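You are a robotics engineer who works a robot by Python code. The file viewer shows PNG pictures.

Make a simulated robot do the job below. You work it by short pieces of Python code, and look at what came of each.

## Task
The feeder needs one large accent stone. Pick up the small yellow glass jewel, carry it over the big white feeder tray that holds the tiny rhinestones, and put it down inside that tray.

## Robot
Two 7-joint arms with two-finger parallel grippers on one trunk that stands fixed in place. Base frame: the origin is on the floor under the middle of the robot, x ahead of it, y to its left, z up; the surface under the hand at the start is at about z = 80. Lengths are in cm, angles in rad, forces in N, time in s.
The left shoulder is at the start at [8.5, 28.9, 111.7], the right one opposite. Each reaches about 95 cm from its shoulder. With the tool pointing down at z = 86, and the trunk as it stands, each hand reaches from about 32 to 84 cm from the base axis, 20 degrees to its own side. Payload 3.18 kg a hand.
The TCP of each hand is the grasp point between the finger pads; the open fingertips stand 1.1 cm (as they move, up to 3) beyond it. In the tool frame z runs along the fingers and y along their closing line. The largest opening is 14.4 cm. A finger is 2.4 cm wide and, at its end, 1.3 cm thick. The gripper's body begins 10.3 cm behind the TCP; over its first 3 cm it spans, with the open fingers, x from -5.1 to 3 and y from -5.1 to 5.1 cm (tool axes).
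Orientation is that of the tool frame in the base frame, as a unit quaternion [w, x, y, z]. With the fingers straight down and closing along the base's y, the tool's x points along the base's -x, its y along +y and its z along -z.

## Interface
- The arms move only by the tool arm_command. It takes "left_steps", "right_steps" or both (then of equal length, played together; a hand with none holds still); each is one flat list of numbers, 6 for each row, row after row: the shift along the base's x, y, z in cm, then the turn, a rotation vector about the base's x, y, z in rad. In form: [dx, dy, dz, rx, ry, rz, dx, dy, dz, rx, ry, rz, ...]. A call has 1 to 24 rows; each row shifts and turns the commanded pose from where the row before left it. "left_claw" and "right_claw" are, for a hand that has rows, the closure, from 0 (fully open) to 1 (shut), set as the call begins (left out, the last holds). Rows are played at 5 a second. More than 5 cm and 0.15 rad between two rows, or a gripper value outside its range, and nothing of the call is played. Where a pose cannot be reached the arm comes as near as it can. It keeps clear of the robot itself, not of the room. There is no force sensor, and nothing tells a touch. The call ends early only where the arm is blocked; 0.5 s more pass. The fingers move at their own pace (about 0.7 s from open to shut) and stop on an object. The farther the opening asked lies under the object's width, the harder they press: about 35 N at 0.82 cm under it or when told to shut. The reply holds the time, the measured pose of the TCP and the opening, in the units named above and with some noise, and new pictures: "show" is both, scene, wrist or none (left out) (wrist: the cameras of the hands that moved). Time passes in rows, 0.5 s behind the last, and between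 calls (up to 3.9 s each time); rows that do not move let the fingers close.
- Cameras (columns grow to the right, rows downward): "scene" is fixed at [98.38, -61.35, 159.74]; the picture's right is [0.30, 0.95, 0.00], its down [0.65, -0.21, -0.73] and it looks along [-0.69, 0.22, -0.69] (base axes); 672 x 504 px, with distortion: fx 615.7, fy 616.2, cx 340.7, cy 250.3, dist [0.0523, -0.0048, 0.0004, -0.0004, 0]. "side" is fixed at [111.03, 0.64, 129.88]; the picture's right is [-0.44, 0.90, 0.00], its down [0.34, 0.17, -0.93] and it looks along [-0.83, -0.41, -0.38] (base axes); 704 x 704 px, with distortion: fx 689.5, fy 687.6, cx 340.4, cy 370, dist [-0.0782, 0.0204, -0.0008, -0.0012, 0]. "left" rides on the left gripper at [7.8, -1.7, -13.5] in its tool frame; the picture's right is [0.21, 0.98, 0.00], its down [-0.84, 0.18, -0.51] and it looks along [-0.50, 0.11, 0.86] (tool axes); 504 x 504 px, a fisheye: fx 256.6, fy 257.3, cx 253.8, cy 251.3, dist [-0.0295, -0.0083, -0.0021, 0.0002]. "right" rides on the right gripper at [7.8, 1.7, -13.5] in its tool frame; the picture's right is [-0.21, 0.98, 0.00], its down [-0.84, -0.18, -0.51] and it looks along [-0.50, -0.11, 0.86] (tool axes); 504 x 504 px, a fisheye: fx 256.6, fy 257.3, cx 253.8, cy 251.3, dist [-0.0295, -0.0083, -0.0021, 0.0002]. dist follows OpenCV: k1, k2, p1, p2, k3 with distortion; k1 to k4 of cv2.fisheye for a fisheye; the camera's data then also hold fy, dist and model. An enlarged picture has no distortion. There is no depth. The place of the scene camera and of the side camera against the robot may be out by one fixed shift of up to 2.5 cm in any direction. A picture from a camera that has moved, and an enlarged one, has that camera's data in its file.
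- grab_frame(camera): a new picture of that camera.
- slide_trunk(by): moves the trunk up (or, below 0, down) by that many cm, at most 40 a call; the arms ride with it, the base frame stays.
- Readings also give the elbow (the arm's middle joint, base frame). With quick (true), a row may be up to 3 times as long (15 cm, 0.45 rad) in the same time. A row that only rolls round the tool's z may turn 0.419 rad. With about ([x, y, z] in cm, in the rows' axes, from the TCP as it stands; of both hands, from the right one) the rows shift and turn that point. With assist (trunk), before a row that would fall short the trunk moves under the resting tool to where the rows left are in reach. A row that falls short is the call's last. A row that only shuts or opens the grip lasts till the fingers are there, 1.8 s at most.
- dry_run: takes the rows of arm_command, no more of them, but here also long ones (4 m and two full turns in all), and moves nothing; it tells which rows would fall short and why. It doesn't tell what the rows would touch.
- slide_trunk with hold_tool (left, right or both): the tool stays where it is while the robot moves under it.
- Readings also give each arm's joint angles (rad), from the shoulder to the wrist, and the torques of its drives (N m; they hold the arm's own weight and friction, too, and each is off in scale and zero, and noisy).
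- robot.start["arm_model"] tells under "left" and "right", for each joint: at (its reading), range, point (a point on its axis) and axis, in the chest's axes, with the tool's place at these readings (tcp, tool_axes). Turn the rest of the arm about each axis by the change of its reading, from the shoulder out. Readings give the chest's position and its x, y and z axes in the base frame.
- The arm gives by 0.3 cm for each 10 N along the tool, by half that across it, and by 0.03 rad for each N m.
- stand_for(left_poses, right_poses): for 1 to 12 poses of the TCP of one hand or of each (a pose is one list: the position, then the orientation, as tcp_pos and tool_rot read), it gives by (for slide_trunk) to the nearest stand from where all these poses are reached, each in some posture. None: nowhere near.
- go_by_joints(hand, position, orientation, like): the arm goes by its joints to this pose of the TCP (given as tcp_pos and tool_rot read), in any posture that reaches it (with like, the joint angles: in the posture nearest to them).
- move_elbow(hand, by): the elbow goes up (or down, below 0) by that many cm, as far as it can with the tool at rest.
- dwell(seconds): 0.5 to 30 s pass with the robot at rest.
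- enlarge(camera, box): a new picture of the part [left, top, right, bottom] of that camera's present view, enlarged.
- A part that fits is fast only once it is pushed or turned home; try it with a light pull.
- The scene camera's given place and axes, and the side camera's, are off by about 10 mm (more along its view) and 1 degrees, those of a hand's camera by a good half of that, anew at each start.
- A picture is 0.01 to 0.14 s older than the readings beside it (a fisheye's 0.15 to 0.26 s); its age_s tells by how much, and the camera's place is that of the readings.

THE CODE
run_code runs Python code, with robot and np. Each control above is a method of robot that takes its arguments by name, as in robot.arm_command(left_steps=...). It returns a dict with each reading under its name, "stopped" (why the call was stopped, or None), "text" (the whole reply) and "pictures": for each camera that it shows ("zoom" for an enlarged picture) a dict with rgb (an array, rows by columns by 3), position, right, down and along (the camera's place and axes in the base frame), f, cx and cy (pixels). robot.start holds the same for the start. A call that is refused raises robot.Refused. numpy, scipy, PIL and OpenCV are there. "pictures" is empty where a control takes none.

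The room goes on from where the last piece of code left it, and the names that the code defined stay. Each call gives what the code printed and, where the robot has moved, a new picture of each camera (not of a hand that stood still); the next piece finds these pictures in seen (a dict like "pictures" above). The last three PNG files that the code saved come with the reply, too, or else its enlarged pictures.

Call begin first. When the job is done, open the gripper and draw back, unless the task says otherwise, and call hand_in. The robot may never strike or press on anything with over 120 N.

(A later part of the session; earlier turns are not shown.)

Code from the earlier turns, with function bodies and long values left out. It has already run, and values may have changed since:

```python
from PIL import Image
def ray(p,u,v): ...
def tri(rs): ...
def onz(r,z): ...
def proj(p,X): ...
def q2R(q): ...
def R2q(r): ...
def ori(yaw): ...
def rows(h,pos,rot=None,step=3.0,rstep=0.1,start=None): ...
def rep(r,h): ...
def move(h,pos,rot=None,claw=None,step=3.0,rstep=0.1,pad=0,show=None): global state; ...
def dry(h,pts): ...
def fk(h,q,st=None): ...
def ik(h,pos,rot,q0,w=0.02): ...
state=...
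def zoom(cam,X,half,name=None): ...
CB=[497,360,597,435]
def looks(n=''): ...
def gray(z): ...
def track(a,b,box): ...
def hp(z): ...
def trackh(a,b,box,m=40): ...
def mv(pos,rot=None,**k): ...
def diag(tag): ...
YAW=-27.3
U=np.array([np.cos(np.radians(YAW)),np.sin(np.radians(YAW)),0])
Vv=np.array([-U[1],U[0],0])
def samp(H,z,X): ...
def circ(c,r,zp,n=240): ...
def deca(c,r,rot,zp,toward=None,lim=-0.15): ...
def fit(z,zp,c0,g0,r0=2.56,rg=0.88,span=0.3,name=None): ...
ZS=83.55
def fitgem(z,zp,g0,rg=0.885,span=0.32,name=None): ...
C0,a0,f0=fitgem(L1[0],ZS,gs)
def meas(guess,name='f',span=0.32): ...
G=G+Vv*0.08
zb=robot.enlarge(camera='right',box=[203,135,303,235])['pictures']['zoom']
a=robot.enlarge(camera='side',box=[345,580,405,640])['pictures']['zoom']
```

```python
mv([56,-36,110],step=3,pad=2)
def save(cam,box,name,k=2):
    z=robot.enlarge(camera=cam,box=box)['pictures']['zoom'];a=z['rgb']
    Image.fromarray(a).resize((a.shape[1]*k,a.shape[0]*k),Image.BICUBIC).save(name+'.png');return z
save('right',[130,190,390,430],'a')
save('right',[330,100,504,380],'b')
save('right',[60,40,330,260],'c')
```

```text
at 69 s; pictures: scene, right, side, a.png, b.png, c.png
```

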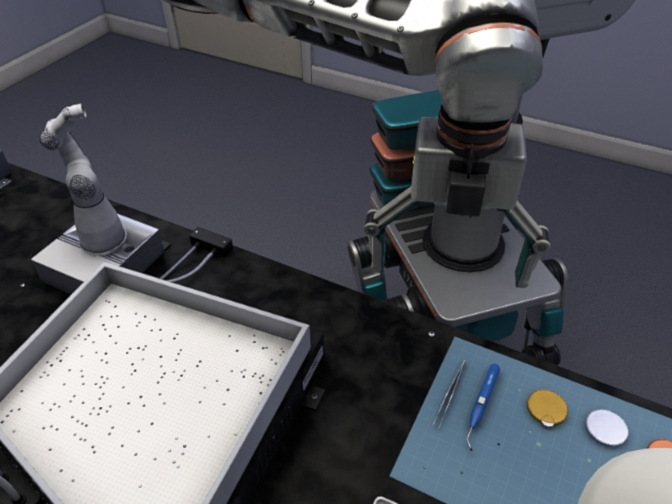

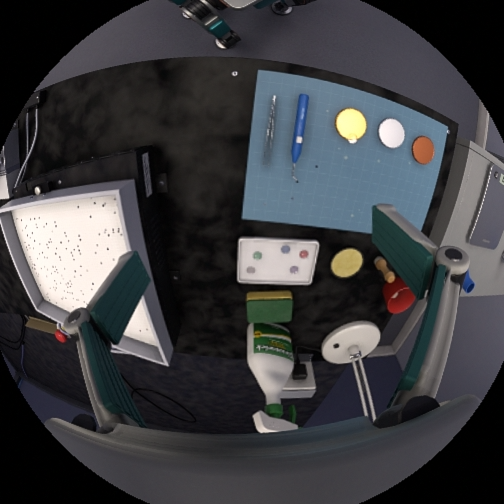

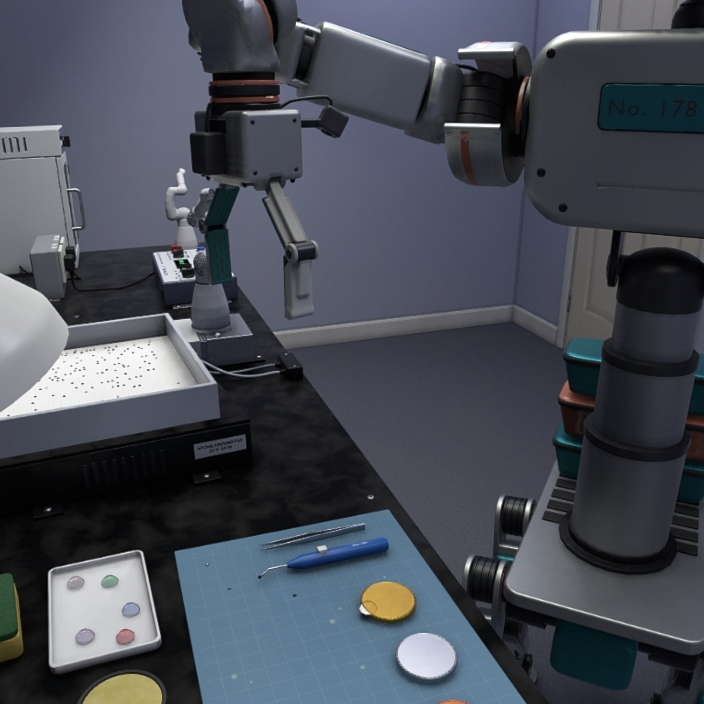

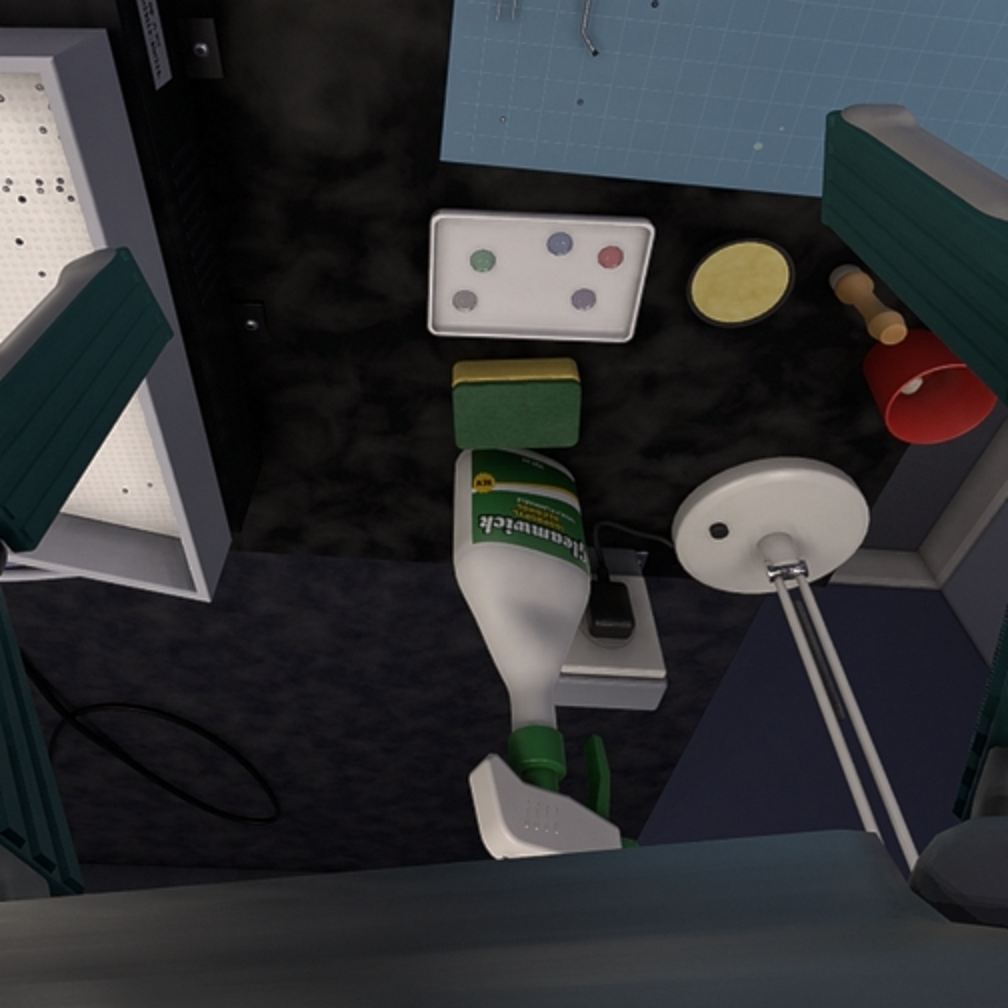

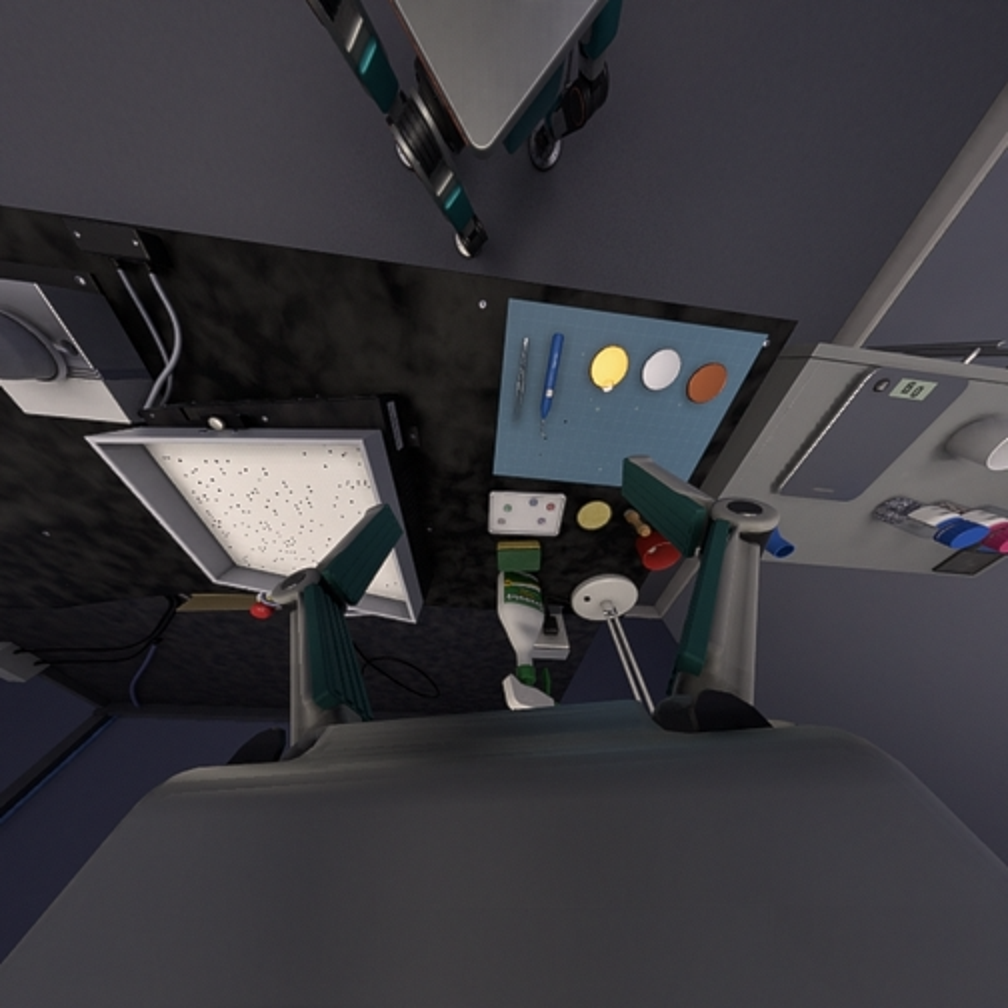

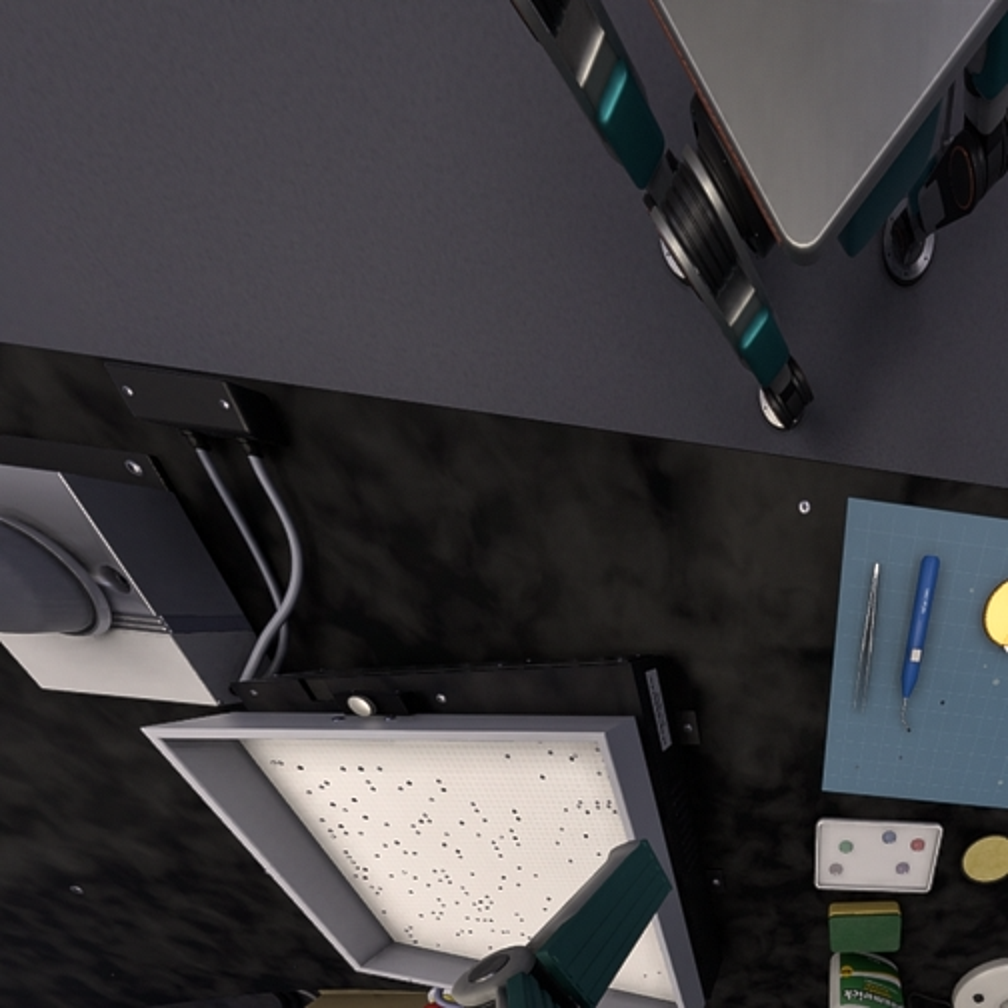

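```python
dry('right',[([49,-66,108],ori(YAW)),([49,-66,92],ori(YAW))])
r=move('right',[49,-66,108],step=3,pad=2)
F1=robot.grab_frame(camera='right')['pictures']['right']
save('right',[90,90,400,400],'a')
save('right',[0,100,170,400],'b')
zf=save('scene',[0,250,340,504],'c')
```

```text
every row is in reach
right [48.85, -66.05, 108.16] [-0.001, 0.234, 0.972, 0.003] w 14.41 elbow [15.39, -63.53, 128.49] stopped None t 71.7
at 72 s; pictures: scene, right, side, a.png, b.png, c.png
```

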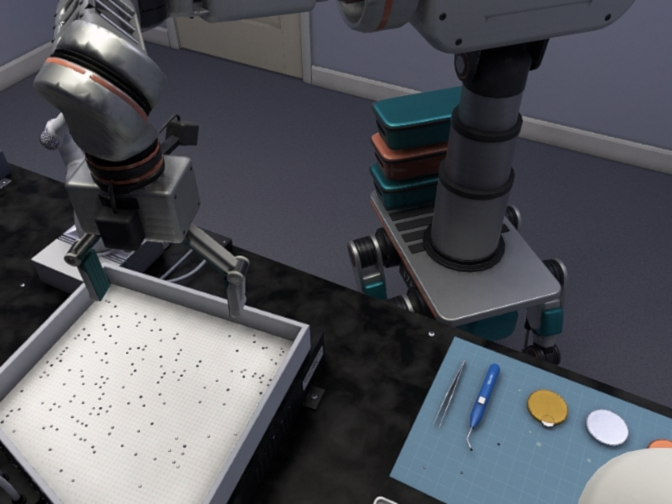

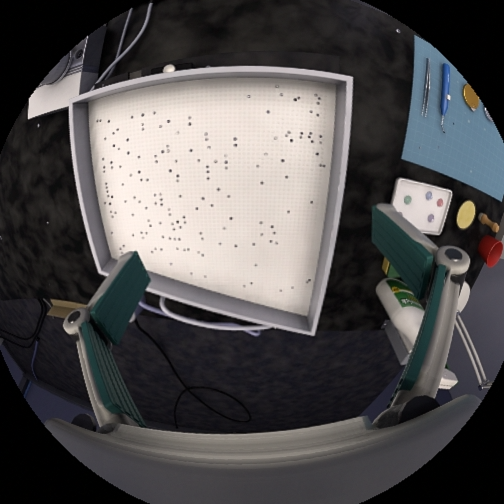

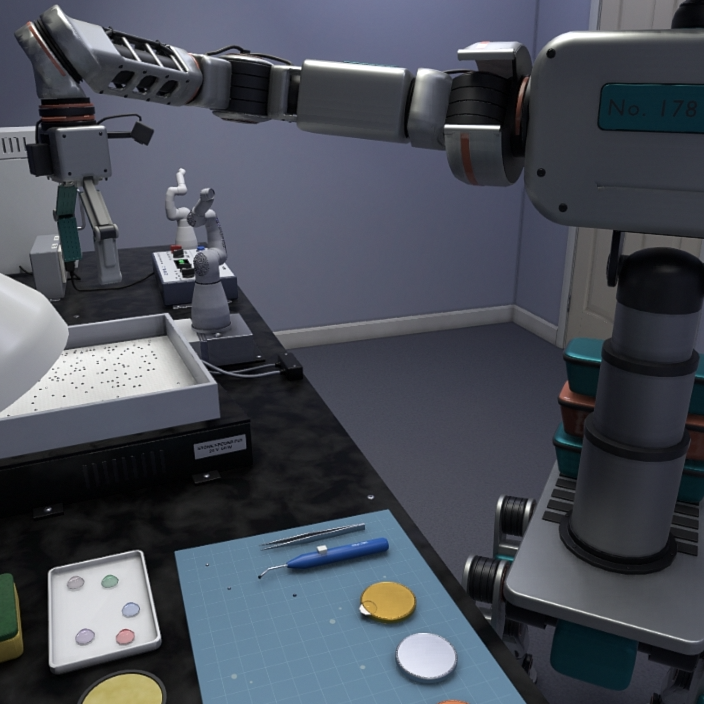

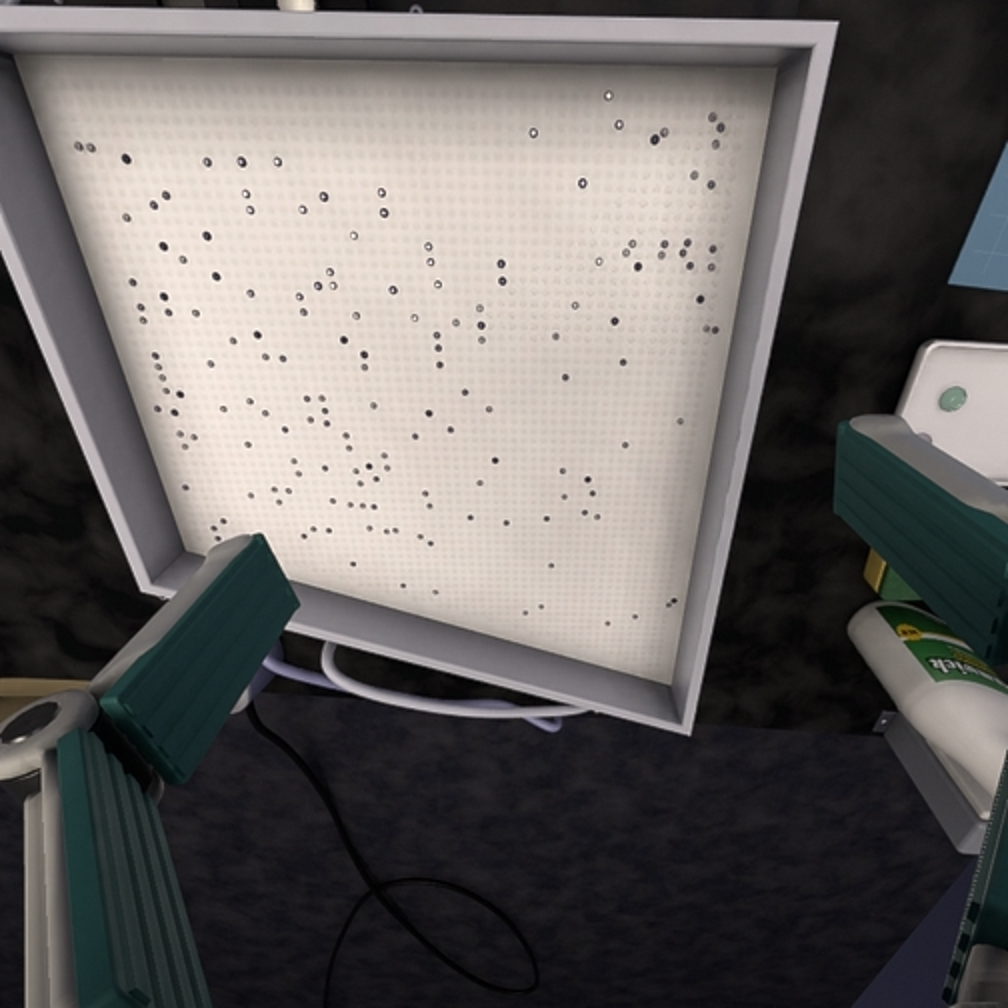

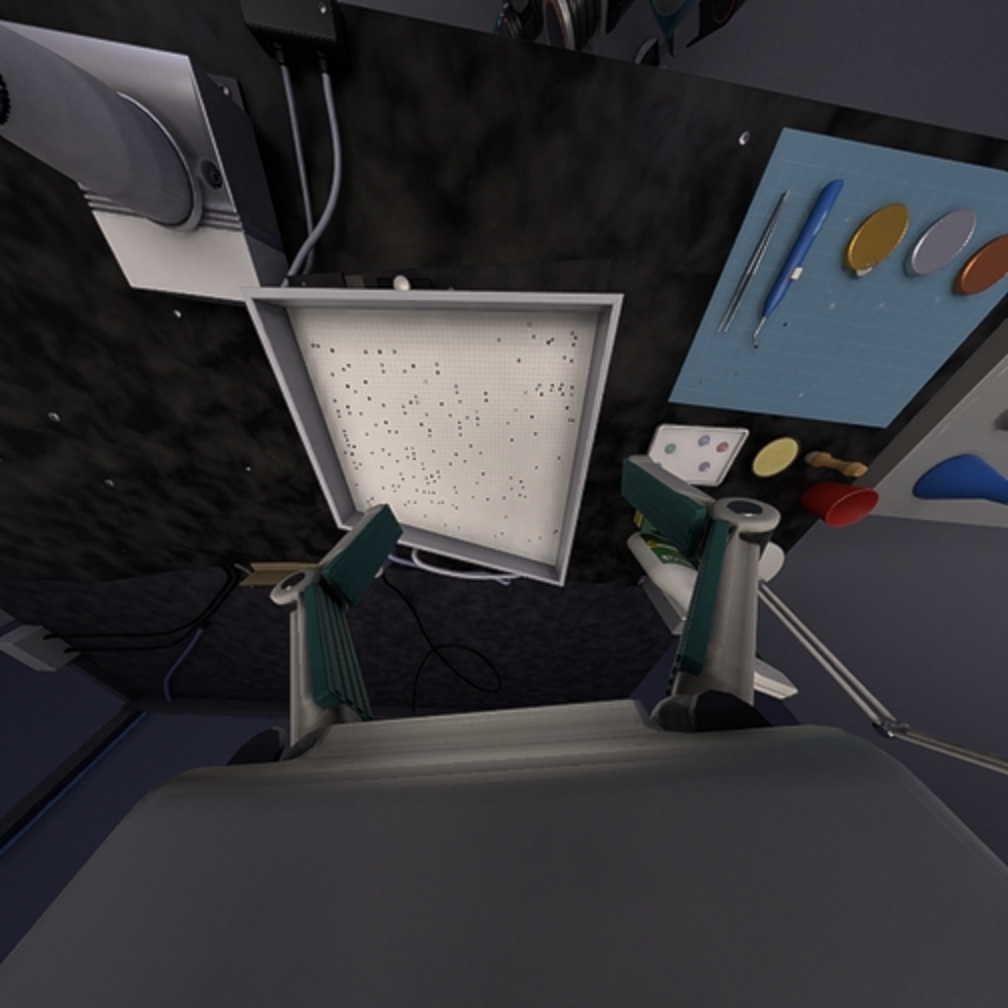

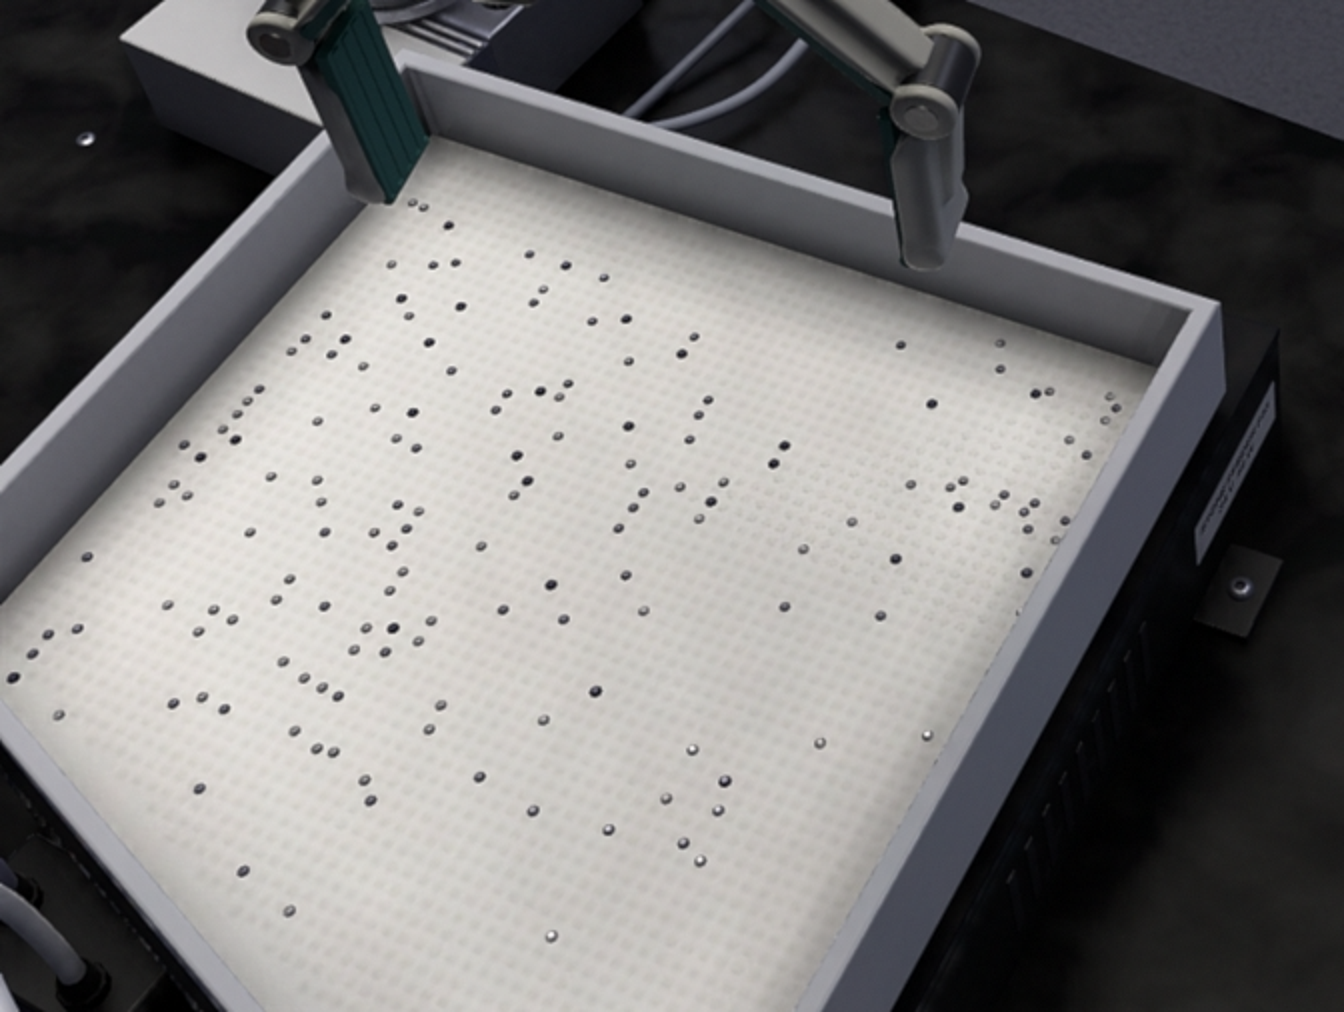

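```python
w1=robot.enlarge(camera='right',box=[90,90,400,400])['pictures']['zoom']
r=move('right',[54,-57,106],step=3,pad=2)
w2=save('right',[60,90,330,360],'a')
pairs=[((501,264),(784,445)),((495,460),(595,691)),((582,183),(932,404)),((615,321),(895,559))]
for a,b in pairs:
    X,e=tri([ray(w1,a[0]/2,a[1]/2),ray(zf,b[0]/2,b[1]/2)]);print(X,e,proj(w2,onz(ray(w1,a[0]/2,a[1]/2),88))*2)
```

```text
right [53.97, -56.96, 105.93] [-0.002, 0.234, 0.972, 0.0] w 14.41 elbow [20.38, -61.48, 129.97] stopped None t 73.0
[ 43.646 -64.546  90.43 ] [0.098, 0.098] [[517.904 399.789]]
[ 51.287 -71.657  90.331] [0.168, 0.168] [[545.817 604.632]]
[ 43.439 -59.376  90.411] [0.097, 0.097] [[591.955 314.365]]
[ 49.371 -61.722  90.425] [0.118, 0.118] [[651.902 459.519]]
at 73 s; pictures: scene, right, side, a.png
```

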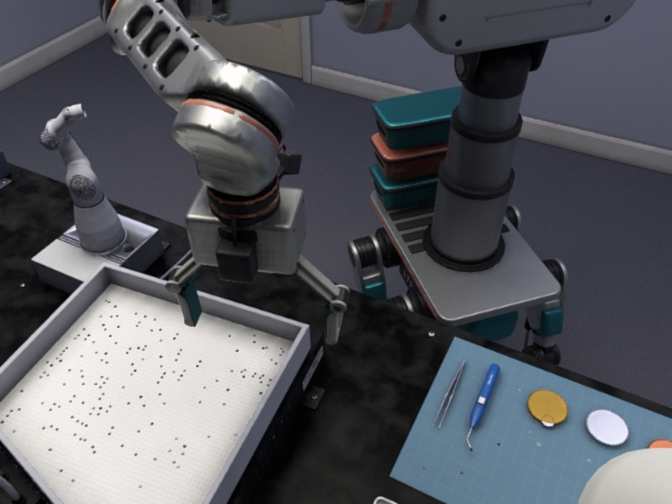

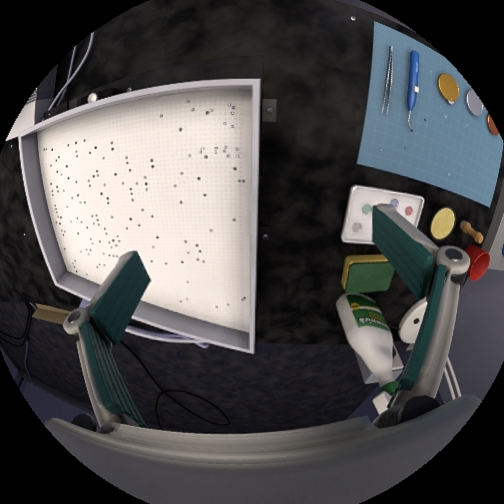

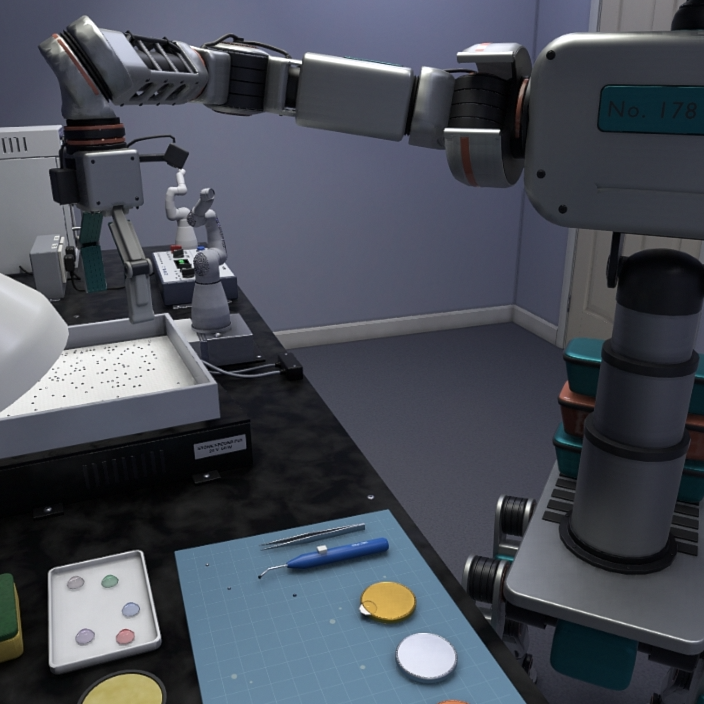

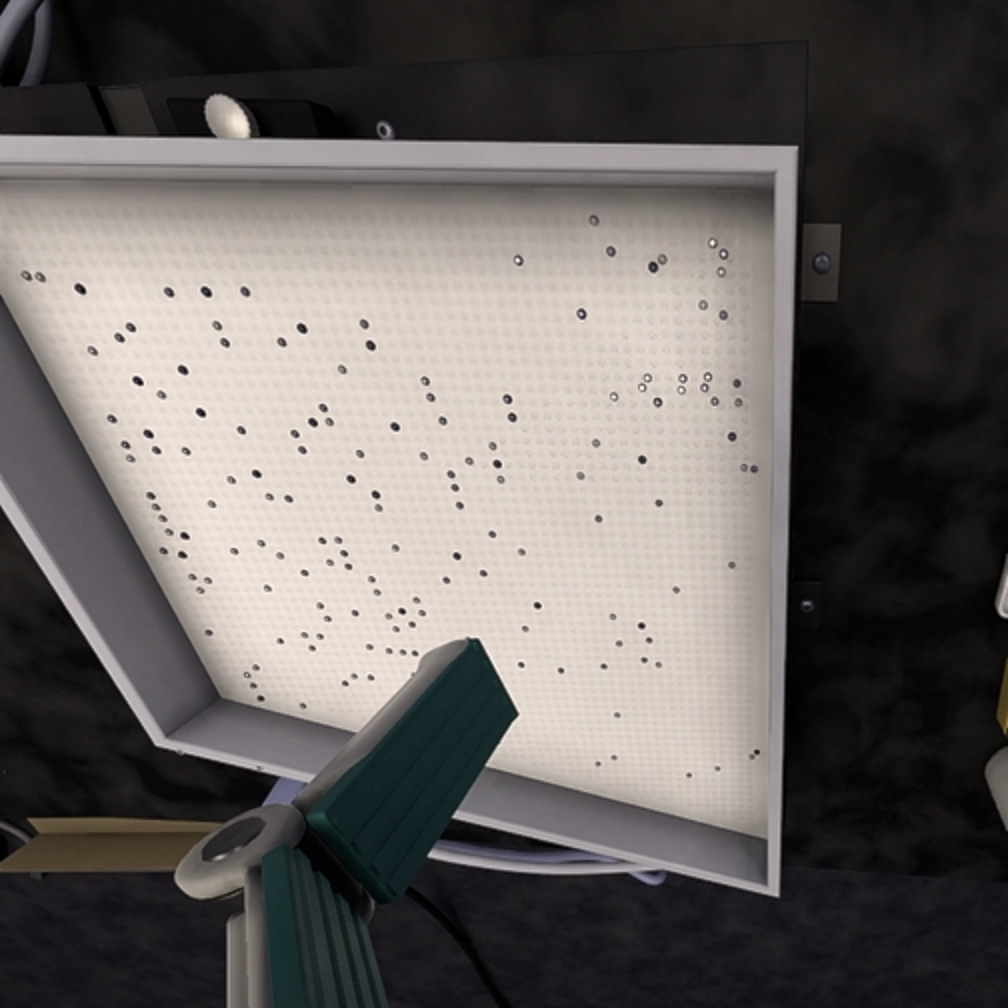

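```python
for a,b in [((501,264),(507,399)),((495,460),(537,605)),((582,183),(581,314)),((615,321),(642,459)),((126,159),(80,289)),((838,21),(798,146)),((691,735),(779,896))]:
    print(tri([ray(w1,a[0]/2-.25,a[1]/2-.25),ray(w2,b[0]/2-.25,b[1]/2-.25)]))
print('spot',onz(ray(w1,555/2,420/2),88.8))
mv([58,-30,104],step=3.5,claw=1-2.3/14.4)
GC=np.array([60.6,-19.07,0])
r=move('right',GC+U*3.9+Vv*-0.2+[0,0,90],step=3)
r=move('right',GC+U*3.9+Vv*-0.2+[0,0,85.2],step=1.2,pad=2)
WB=[208,170,298,260]
zb=save('right',WB,'w')
```

```text
(array([ 43.573, -64.729,  89.404]), [0.065, 0.065])
(array([ 51.428, -72.122,  89.403]), [0.048, 0.048])
(array([ 43.387, -59.396,  89.382]), [0.049, 0.049])
(array([ 49.49 , -61.838,  89.389]), [0.063, 0.063])
(array([ 29.012, -75.551,  89.157]), [0.049, 0.049])
(array([ 45.25 , -48.907,  93.118]), [0.069, 0.069])
(array([ 75.05 , -74.005,  93.386]), [0.006, 0.006])
spot [ 52.013 -67.892  88.8  ]
right [64.07, -21.13, 90.2] [-0.002, 0.235, 0.972, 0.0] w 2.33 elbow [39.37, -41.89, 124.91] stopped None t 76.8
right [63.94, -21.12, 85.38] [-0.001, 0.234, 0.972, 0.001] w 2.33 elbow [39.54, -40.98, 122.01] stopped None t 78.2
at 78 s; pictures: scene, right, side, w.png
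```

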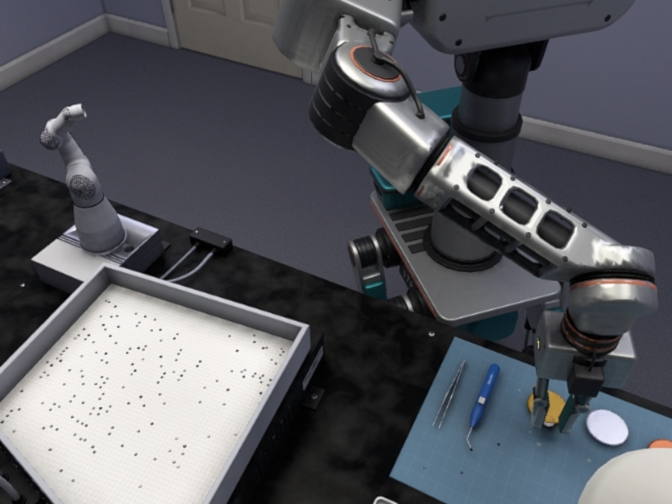

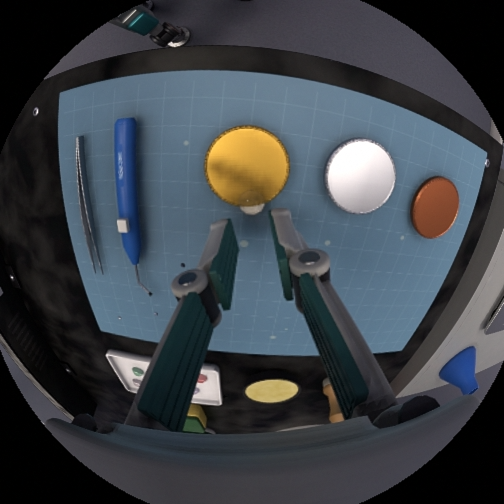

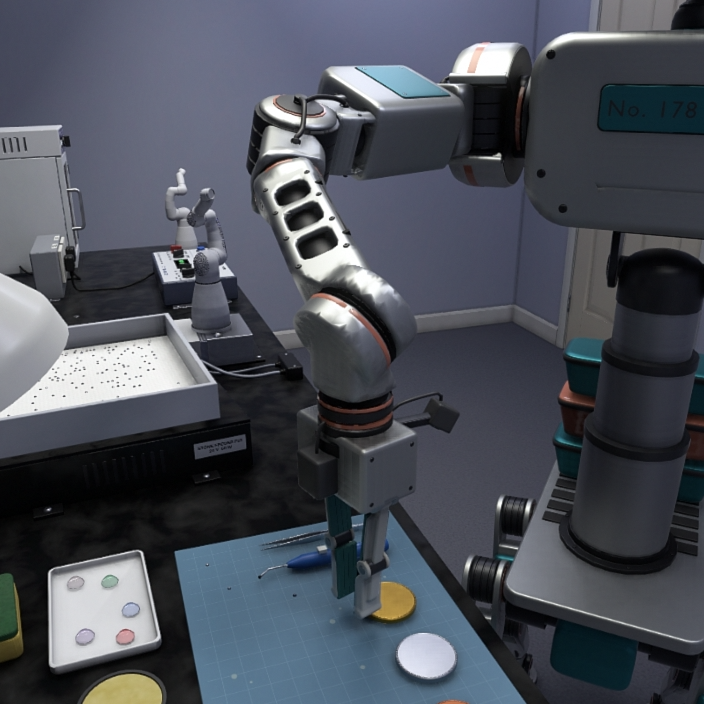

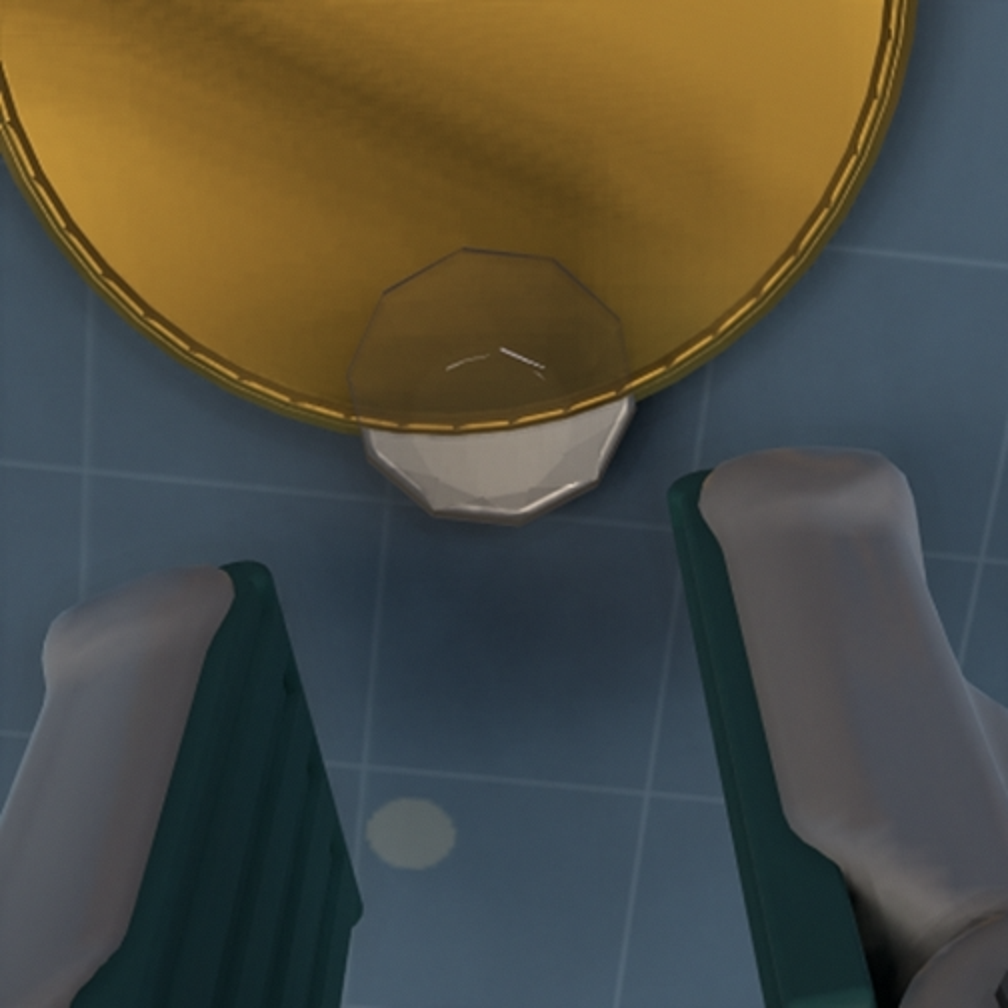

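```python
mv(GC+U*3.9+Vv*-0.2+[0,0,86.5],step=1)
mv(G+U*0.3+Vv*-0.12+[0,0,86.5],step=1.5,claw=1-0.9/14.4,pad=2)
mv(G+U*0.3+Vv*-0.12+[0,0,84.5],step=0.7);mv(G+U*0.3+Vv*-0.12+[0,0,84.05],step=0.25,pad=1)
sA=meas((2.43,-0.14),span=0.12)
u,v=proj(sA,np.r_[C0+U[:2]*2.44+Vv[:2]*-0.135,ZS])[0];BX=(int(u-68),int(v-10),int(u-5),int(v+48))
def rel(s):
    dx,dy,m=trackh(sA,s,BX,25);d=onz(ray(s,u+dx,v+dy),ZS)-onz(ray(s,u,v),ZS)
    print('  moved along %.3f across %.3f (%.2f)'%(d@U,d@Vv,m));return d@U,d@Vv
for a,b in ((0.7,-0.1),(0.85,-0.06),(0.93,-0.03),(1.0,0.0),(1.05,0.02)):
    mv(G+U*a+Vv*b+[0,0,84.05],step=0.08,pad=1)
    s=meas((2.47,-0.1),span=0.12);da,db=rel(s)
    if da>0.075: break
```

```text
along 2.454 across -0.133 rot -26.0 score -2.31 disc px (0.1, 1.1, 0.87) tcp [60.94, -19.33, 83.93] tq 18.58
along 2.453 across -0.132 rot -26.1 score -2.51 disc px (0.2, 1.1, 0.86) tcp [61.26, -19.39, 83.86] tq 18.68
  moved along 0.002 across 0.001 (0.96)
along 2.459 across -0.131 rot -26.0 score -2.50 disc px (0.2, 1.1, 0.86) tcp [61.33, -19.47, 83.89] tq 18.8
  moved along 0.005 across 0.001 (0.94)
along 2.498 across -0.101 rot -25.8 score -2.45 disc px (0.2, 1.1, 0.85) tcp [61.46, -19.46, 84.01] tq 18.59
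  moved along 0.035 across 0.024 (0.74)
along 2.606 across -0.059 rot -25.3 score -2.23 disc px (0.2, 1.1, 0.85) tcp [61.53, -19.51, 84.0] tq 18.64
  moved along 0.153 across 0.078 (0.72)
at 86 s; pictures: scene, right, side, f.png
```

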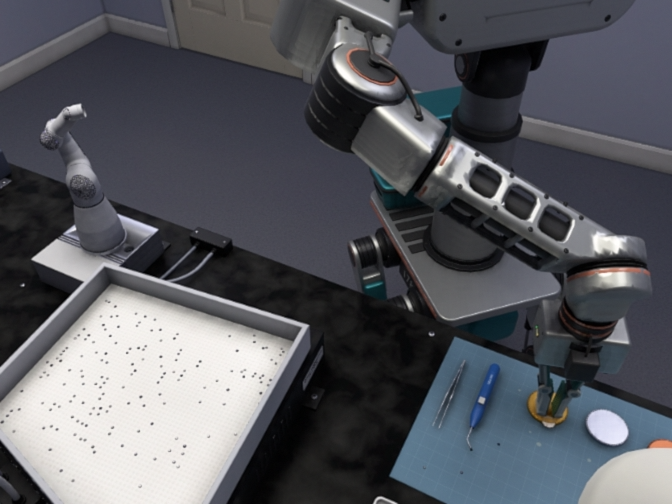

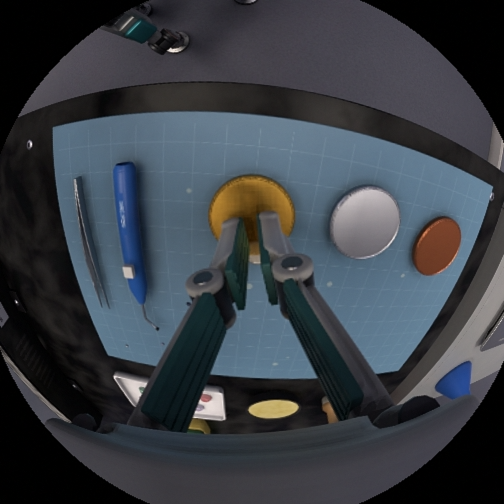

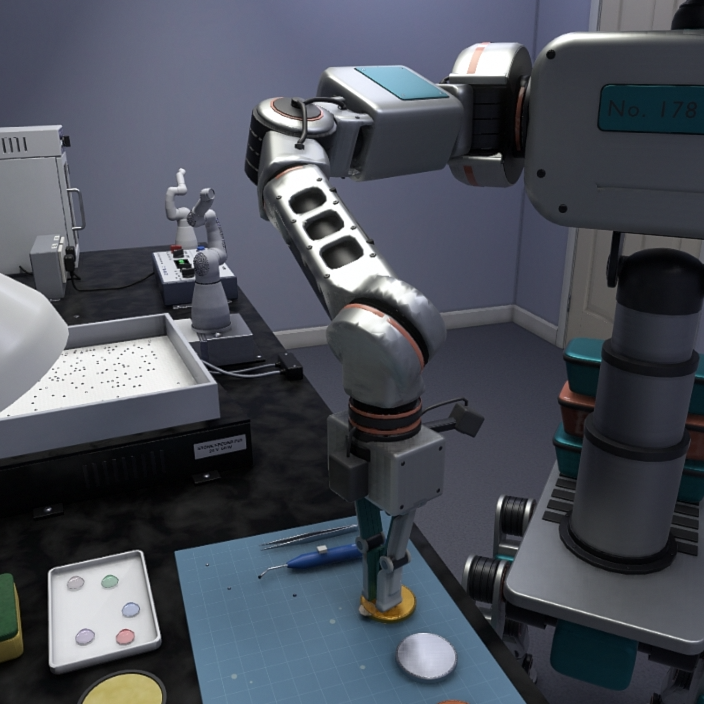

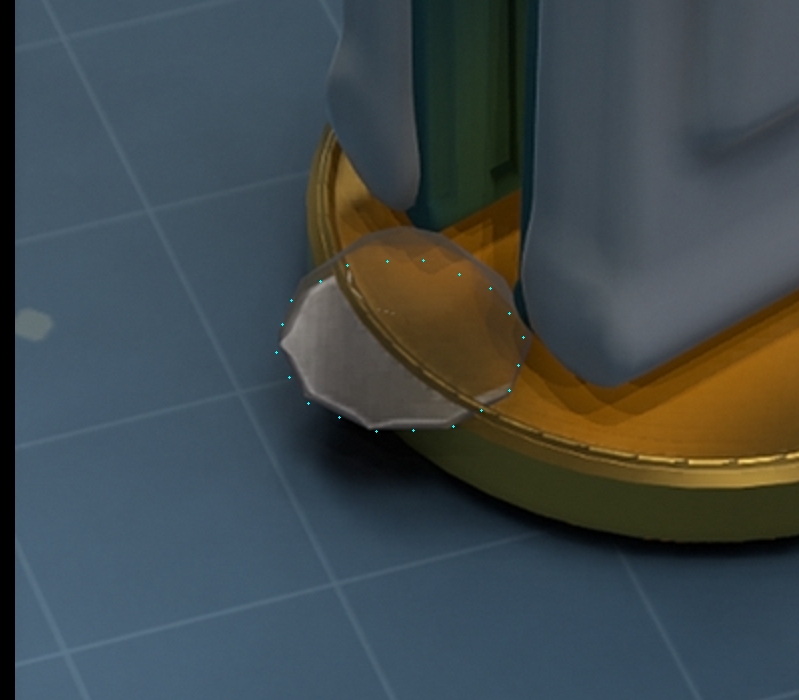

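```python
mv(G+U*0.5+[0,0,84.15],step=0.15)
mv(G+U*0.4+[0,0,86.3],step=0.8)
mv(GC+U*4.3+Vv*-0.1+[0,0,86.3],step=1.3,claw=1-2.3/14.4)
mv(GC+U*4.3+Vv*-0.1+[0,0,84.6],step=0.6)
r=move('right',GC+U*4.3+Vv*-0.1+[0,0,83.6],step=0.25,pad=2);print(r['right_joint torques'])
zb=save('right',WB,'w');s=save('side',[335,570,415,650],'s',1);c=save('scene',[507,390,587,450],'c',1)
```

```text
right [64.39, -21.05, 83.71] [0.001, 0.234, 0.972, 0.0] w 2.24 elbow [39.36, -40.48, 121.04] stopped None t 91.4
[19.52, -0.55, 6.45, -1.6, -0.38, 0.07, 0.19]
at 91 s; pictures: scene, right, side, w.png, s.png, c.png
```

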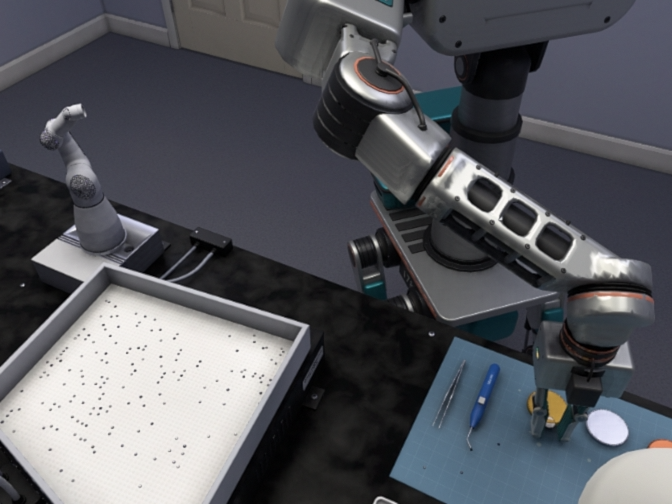

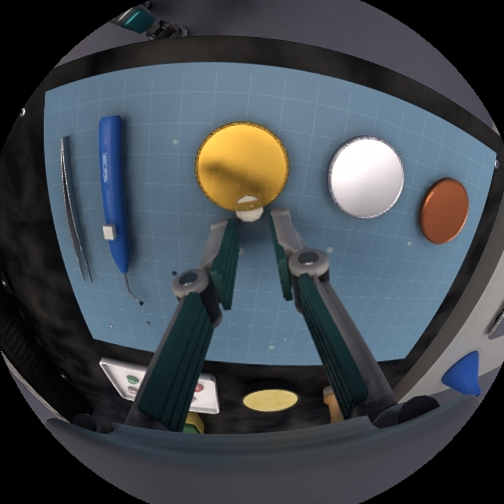

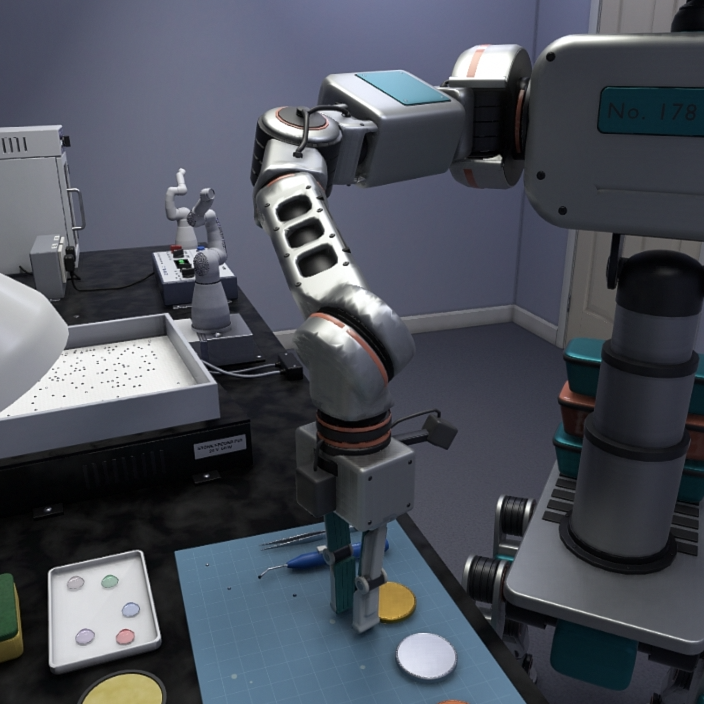

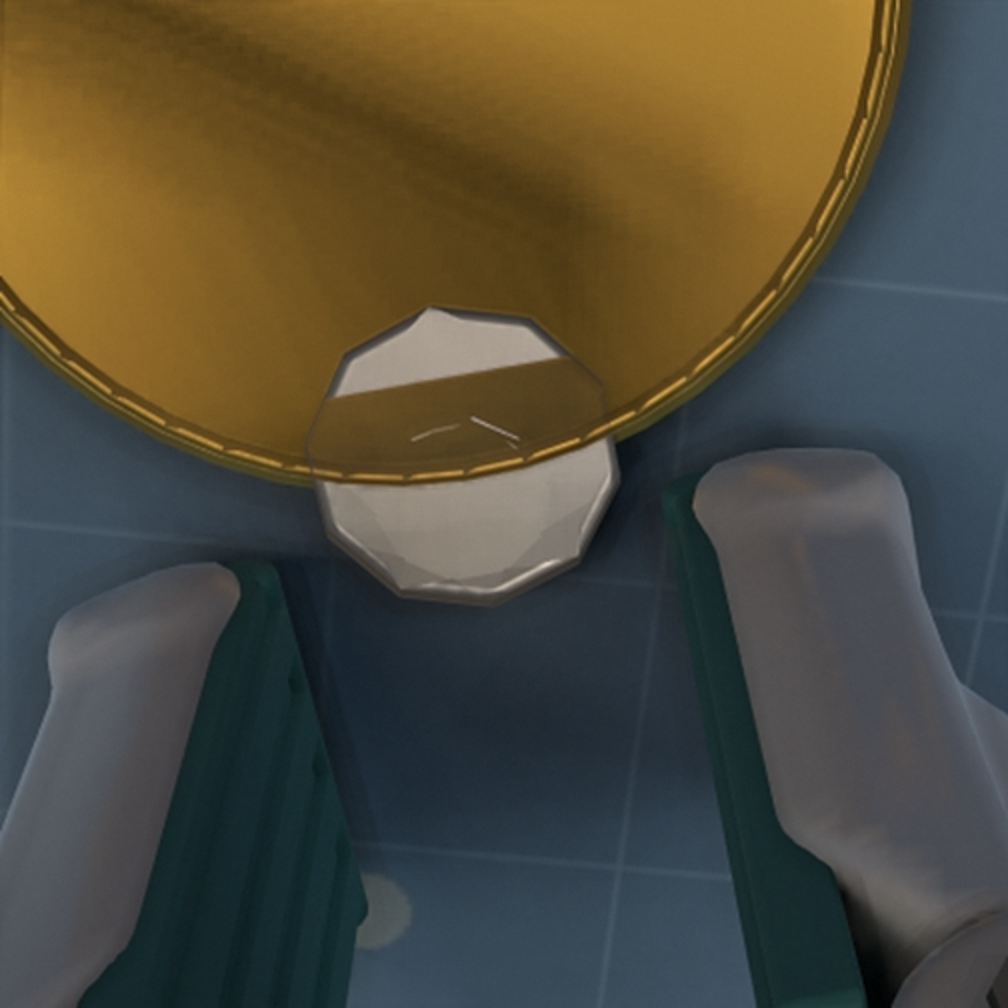

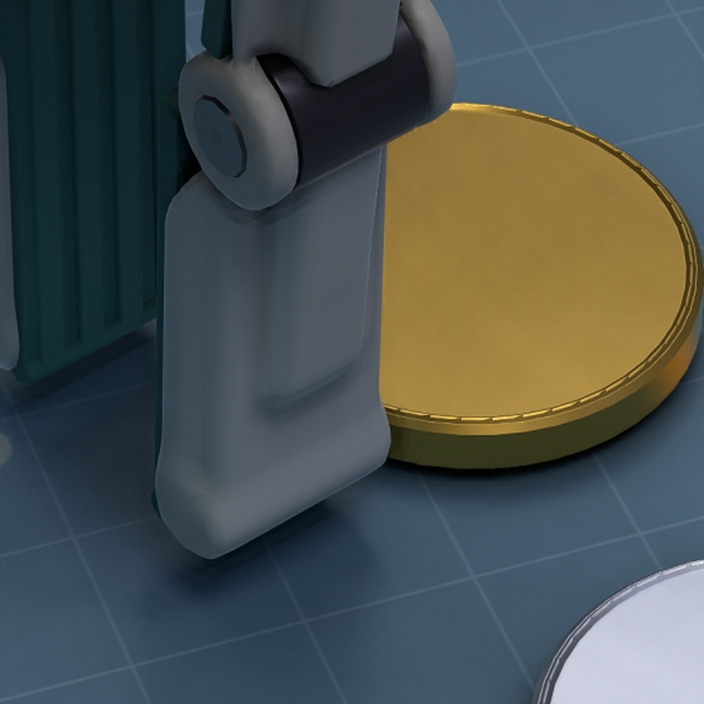

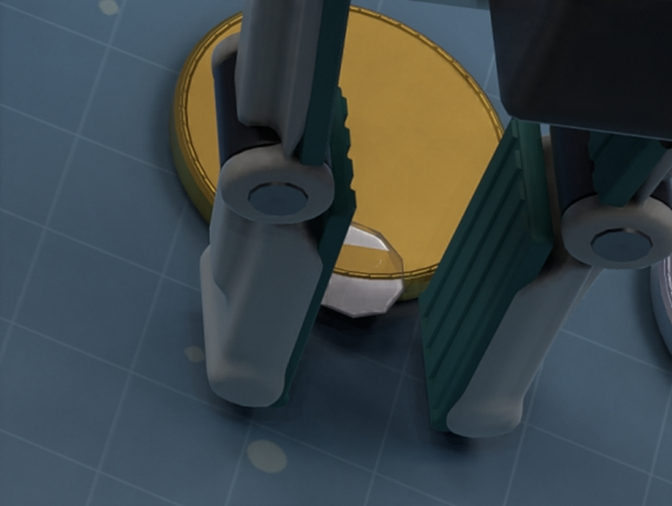

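```python
mv(GC+U*4.25+Vv*-0.07+[0,0,83.42],step=0.1,pad=1);print(state['right_tcp_pos'],state['right_joint torques'])
r=move('right',GC+U*3.95+Vv*-0.06+[0,0,83.42],step=0.08,pad=1);print(r['right_joint torques'])
zb=save('right',WB,'w');c=save('scene',[507,390,587,450],'c',1)
```

```text
[64.34, -21.1, 83.59] [20.0, -0.55, 6.38, -1.72, -0.49, 0.17, 0.19]
right [64.14, -20.85, 83.59] [0.001, 0.234, 0.972, 0.0] w 2.28 elbow [39.78, -40.6, 121.07] stopped None t 93.6
[19.81, -0.64, 6.5, -1.56, -0.22, -0.1, 0.2]
at 94 s; pictures: scene, right, side, w.png, c.png
```

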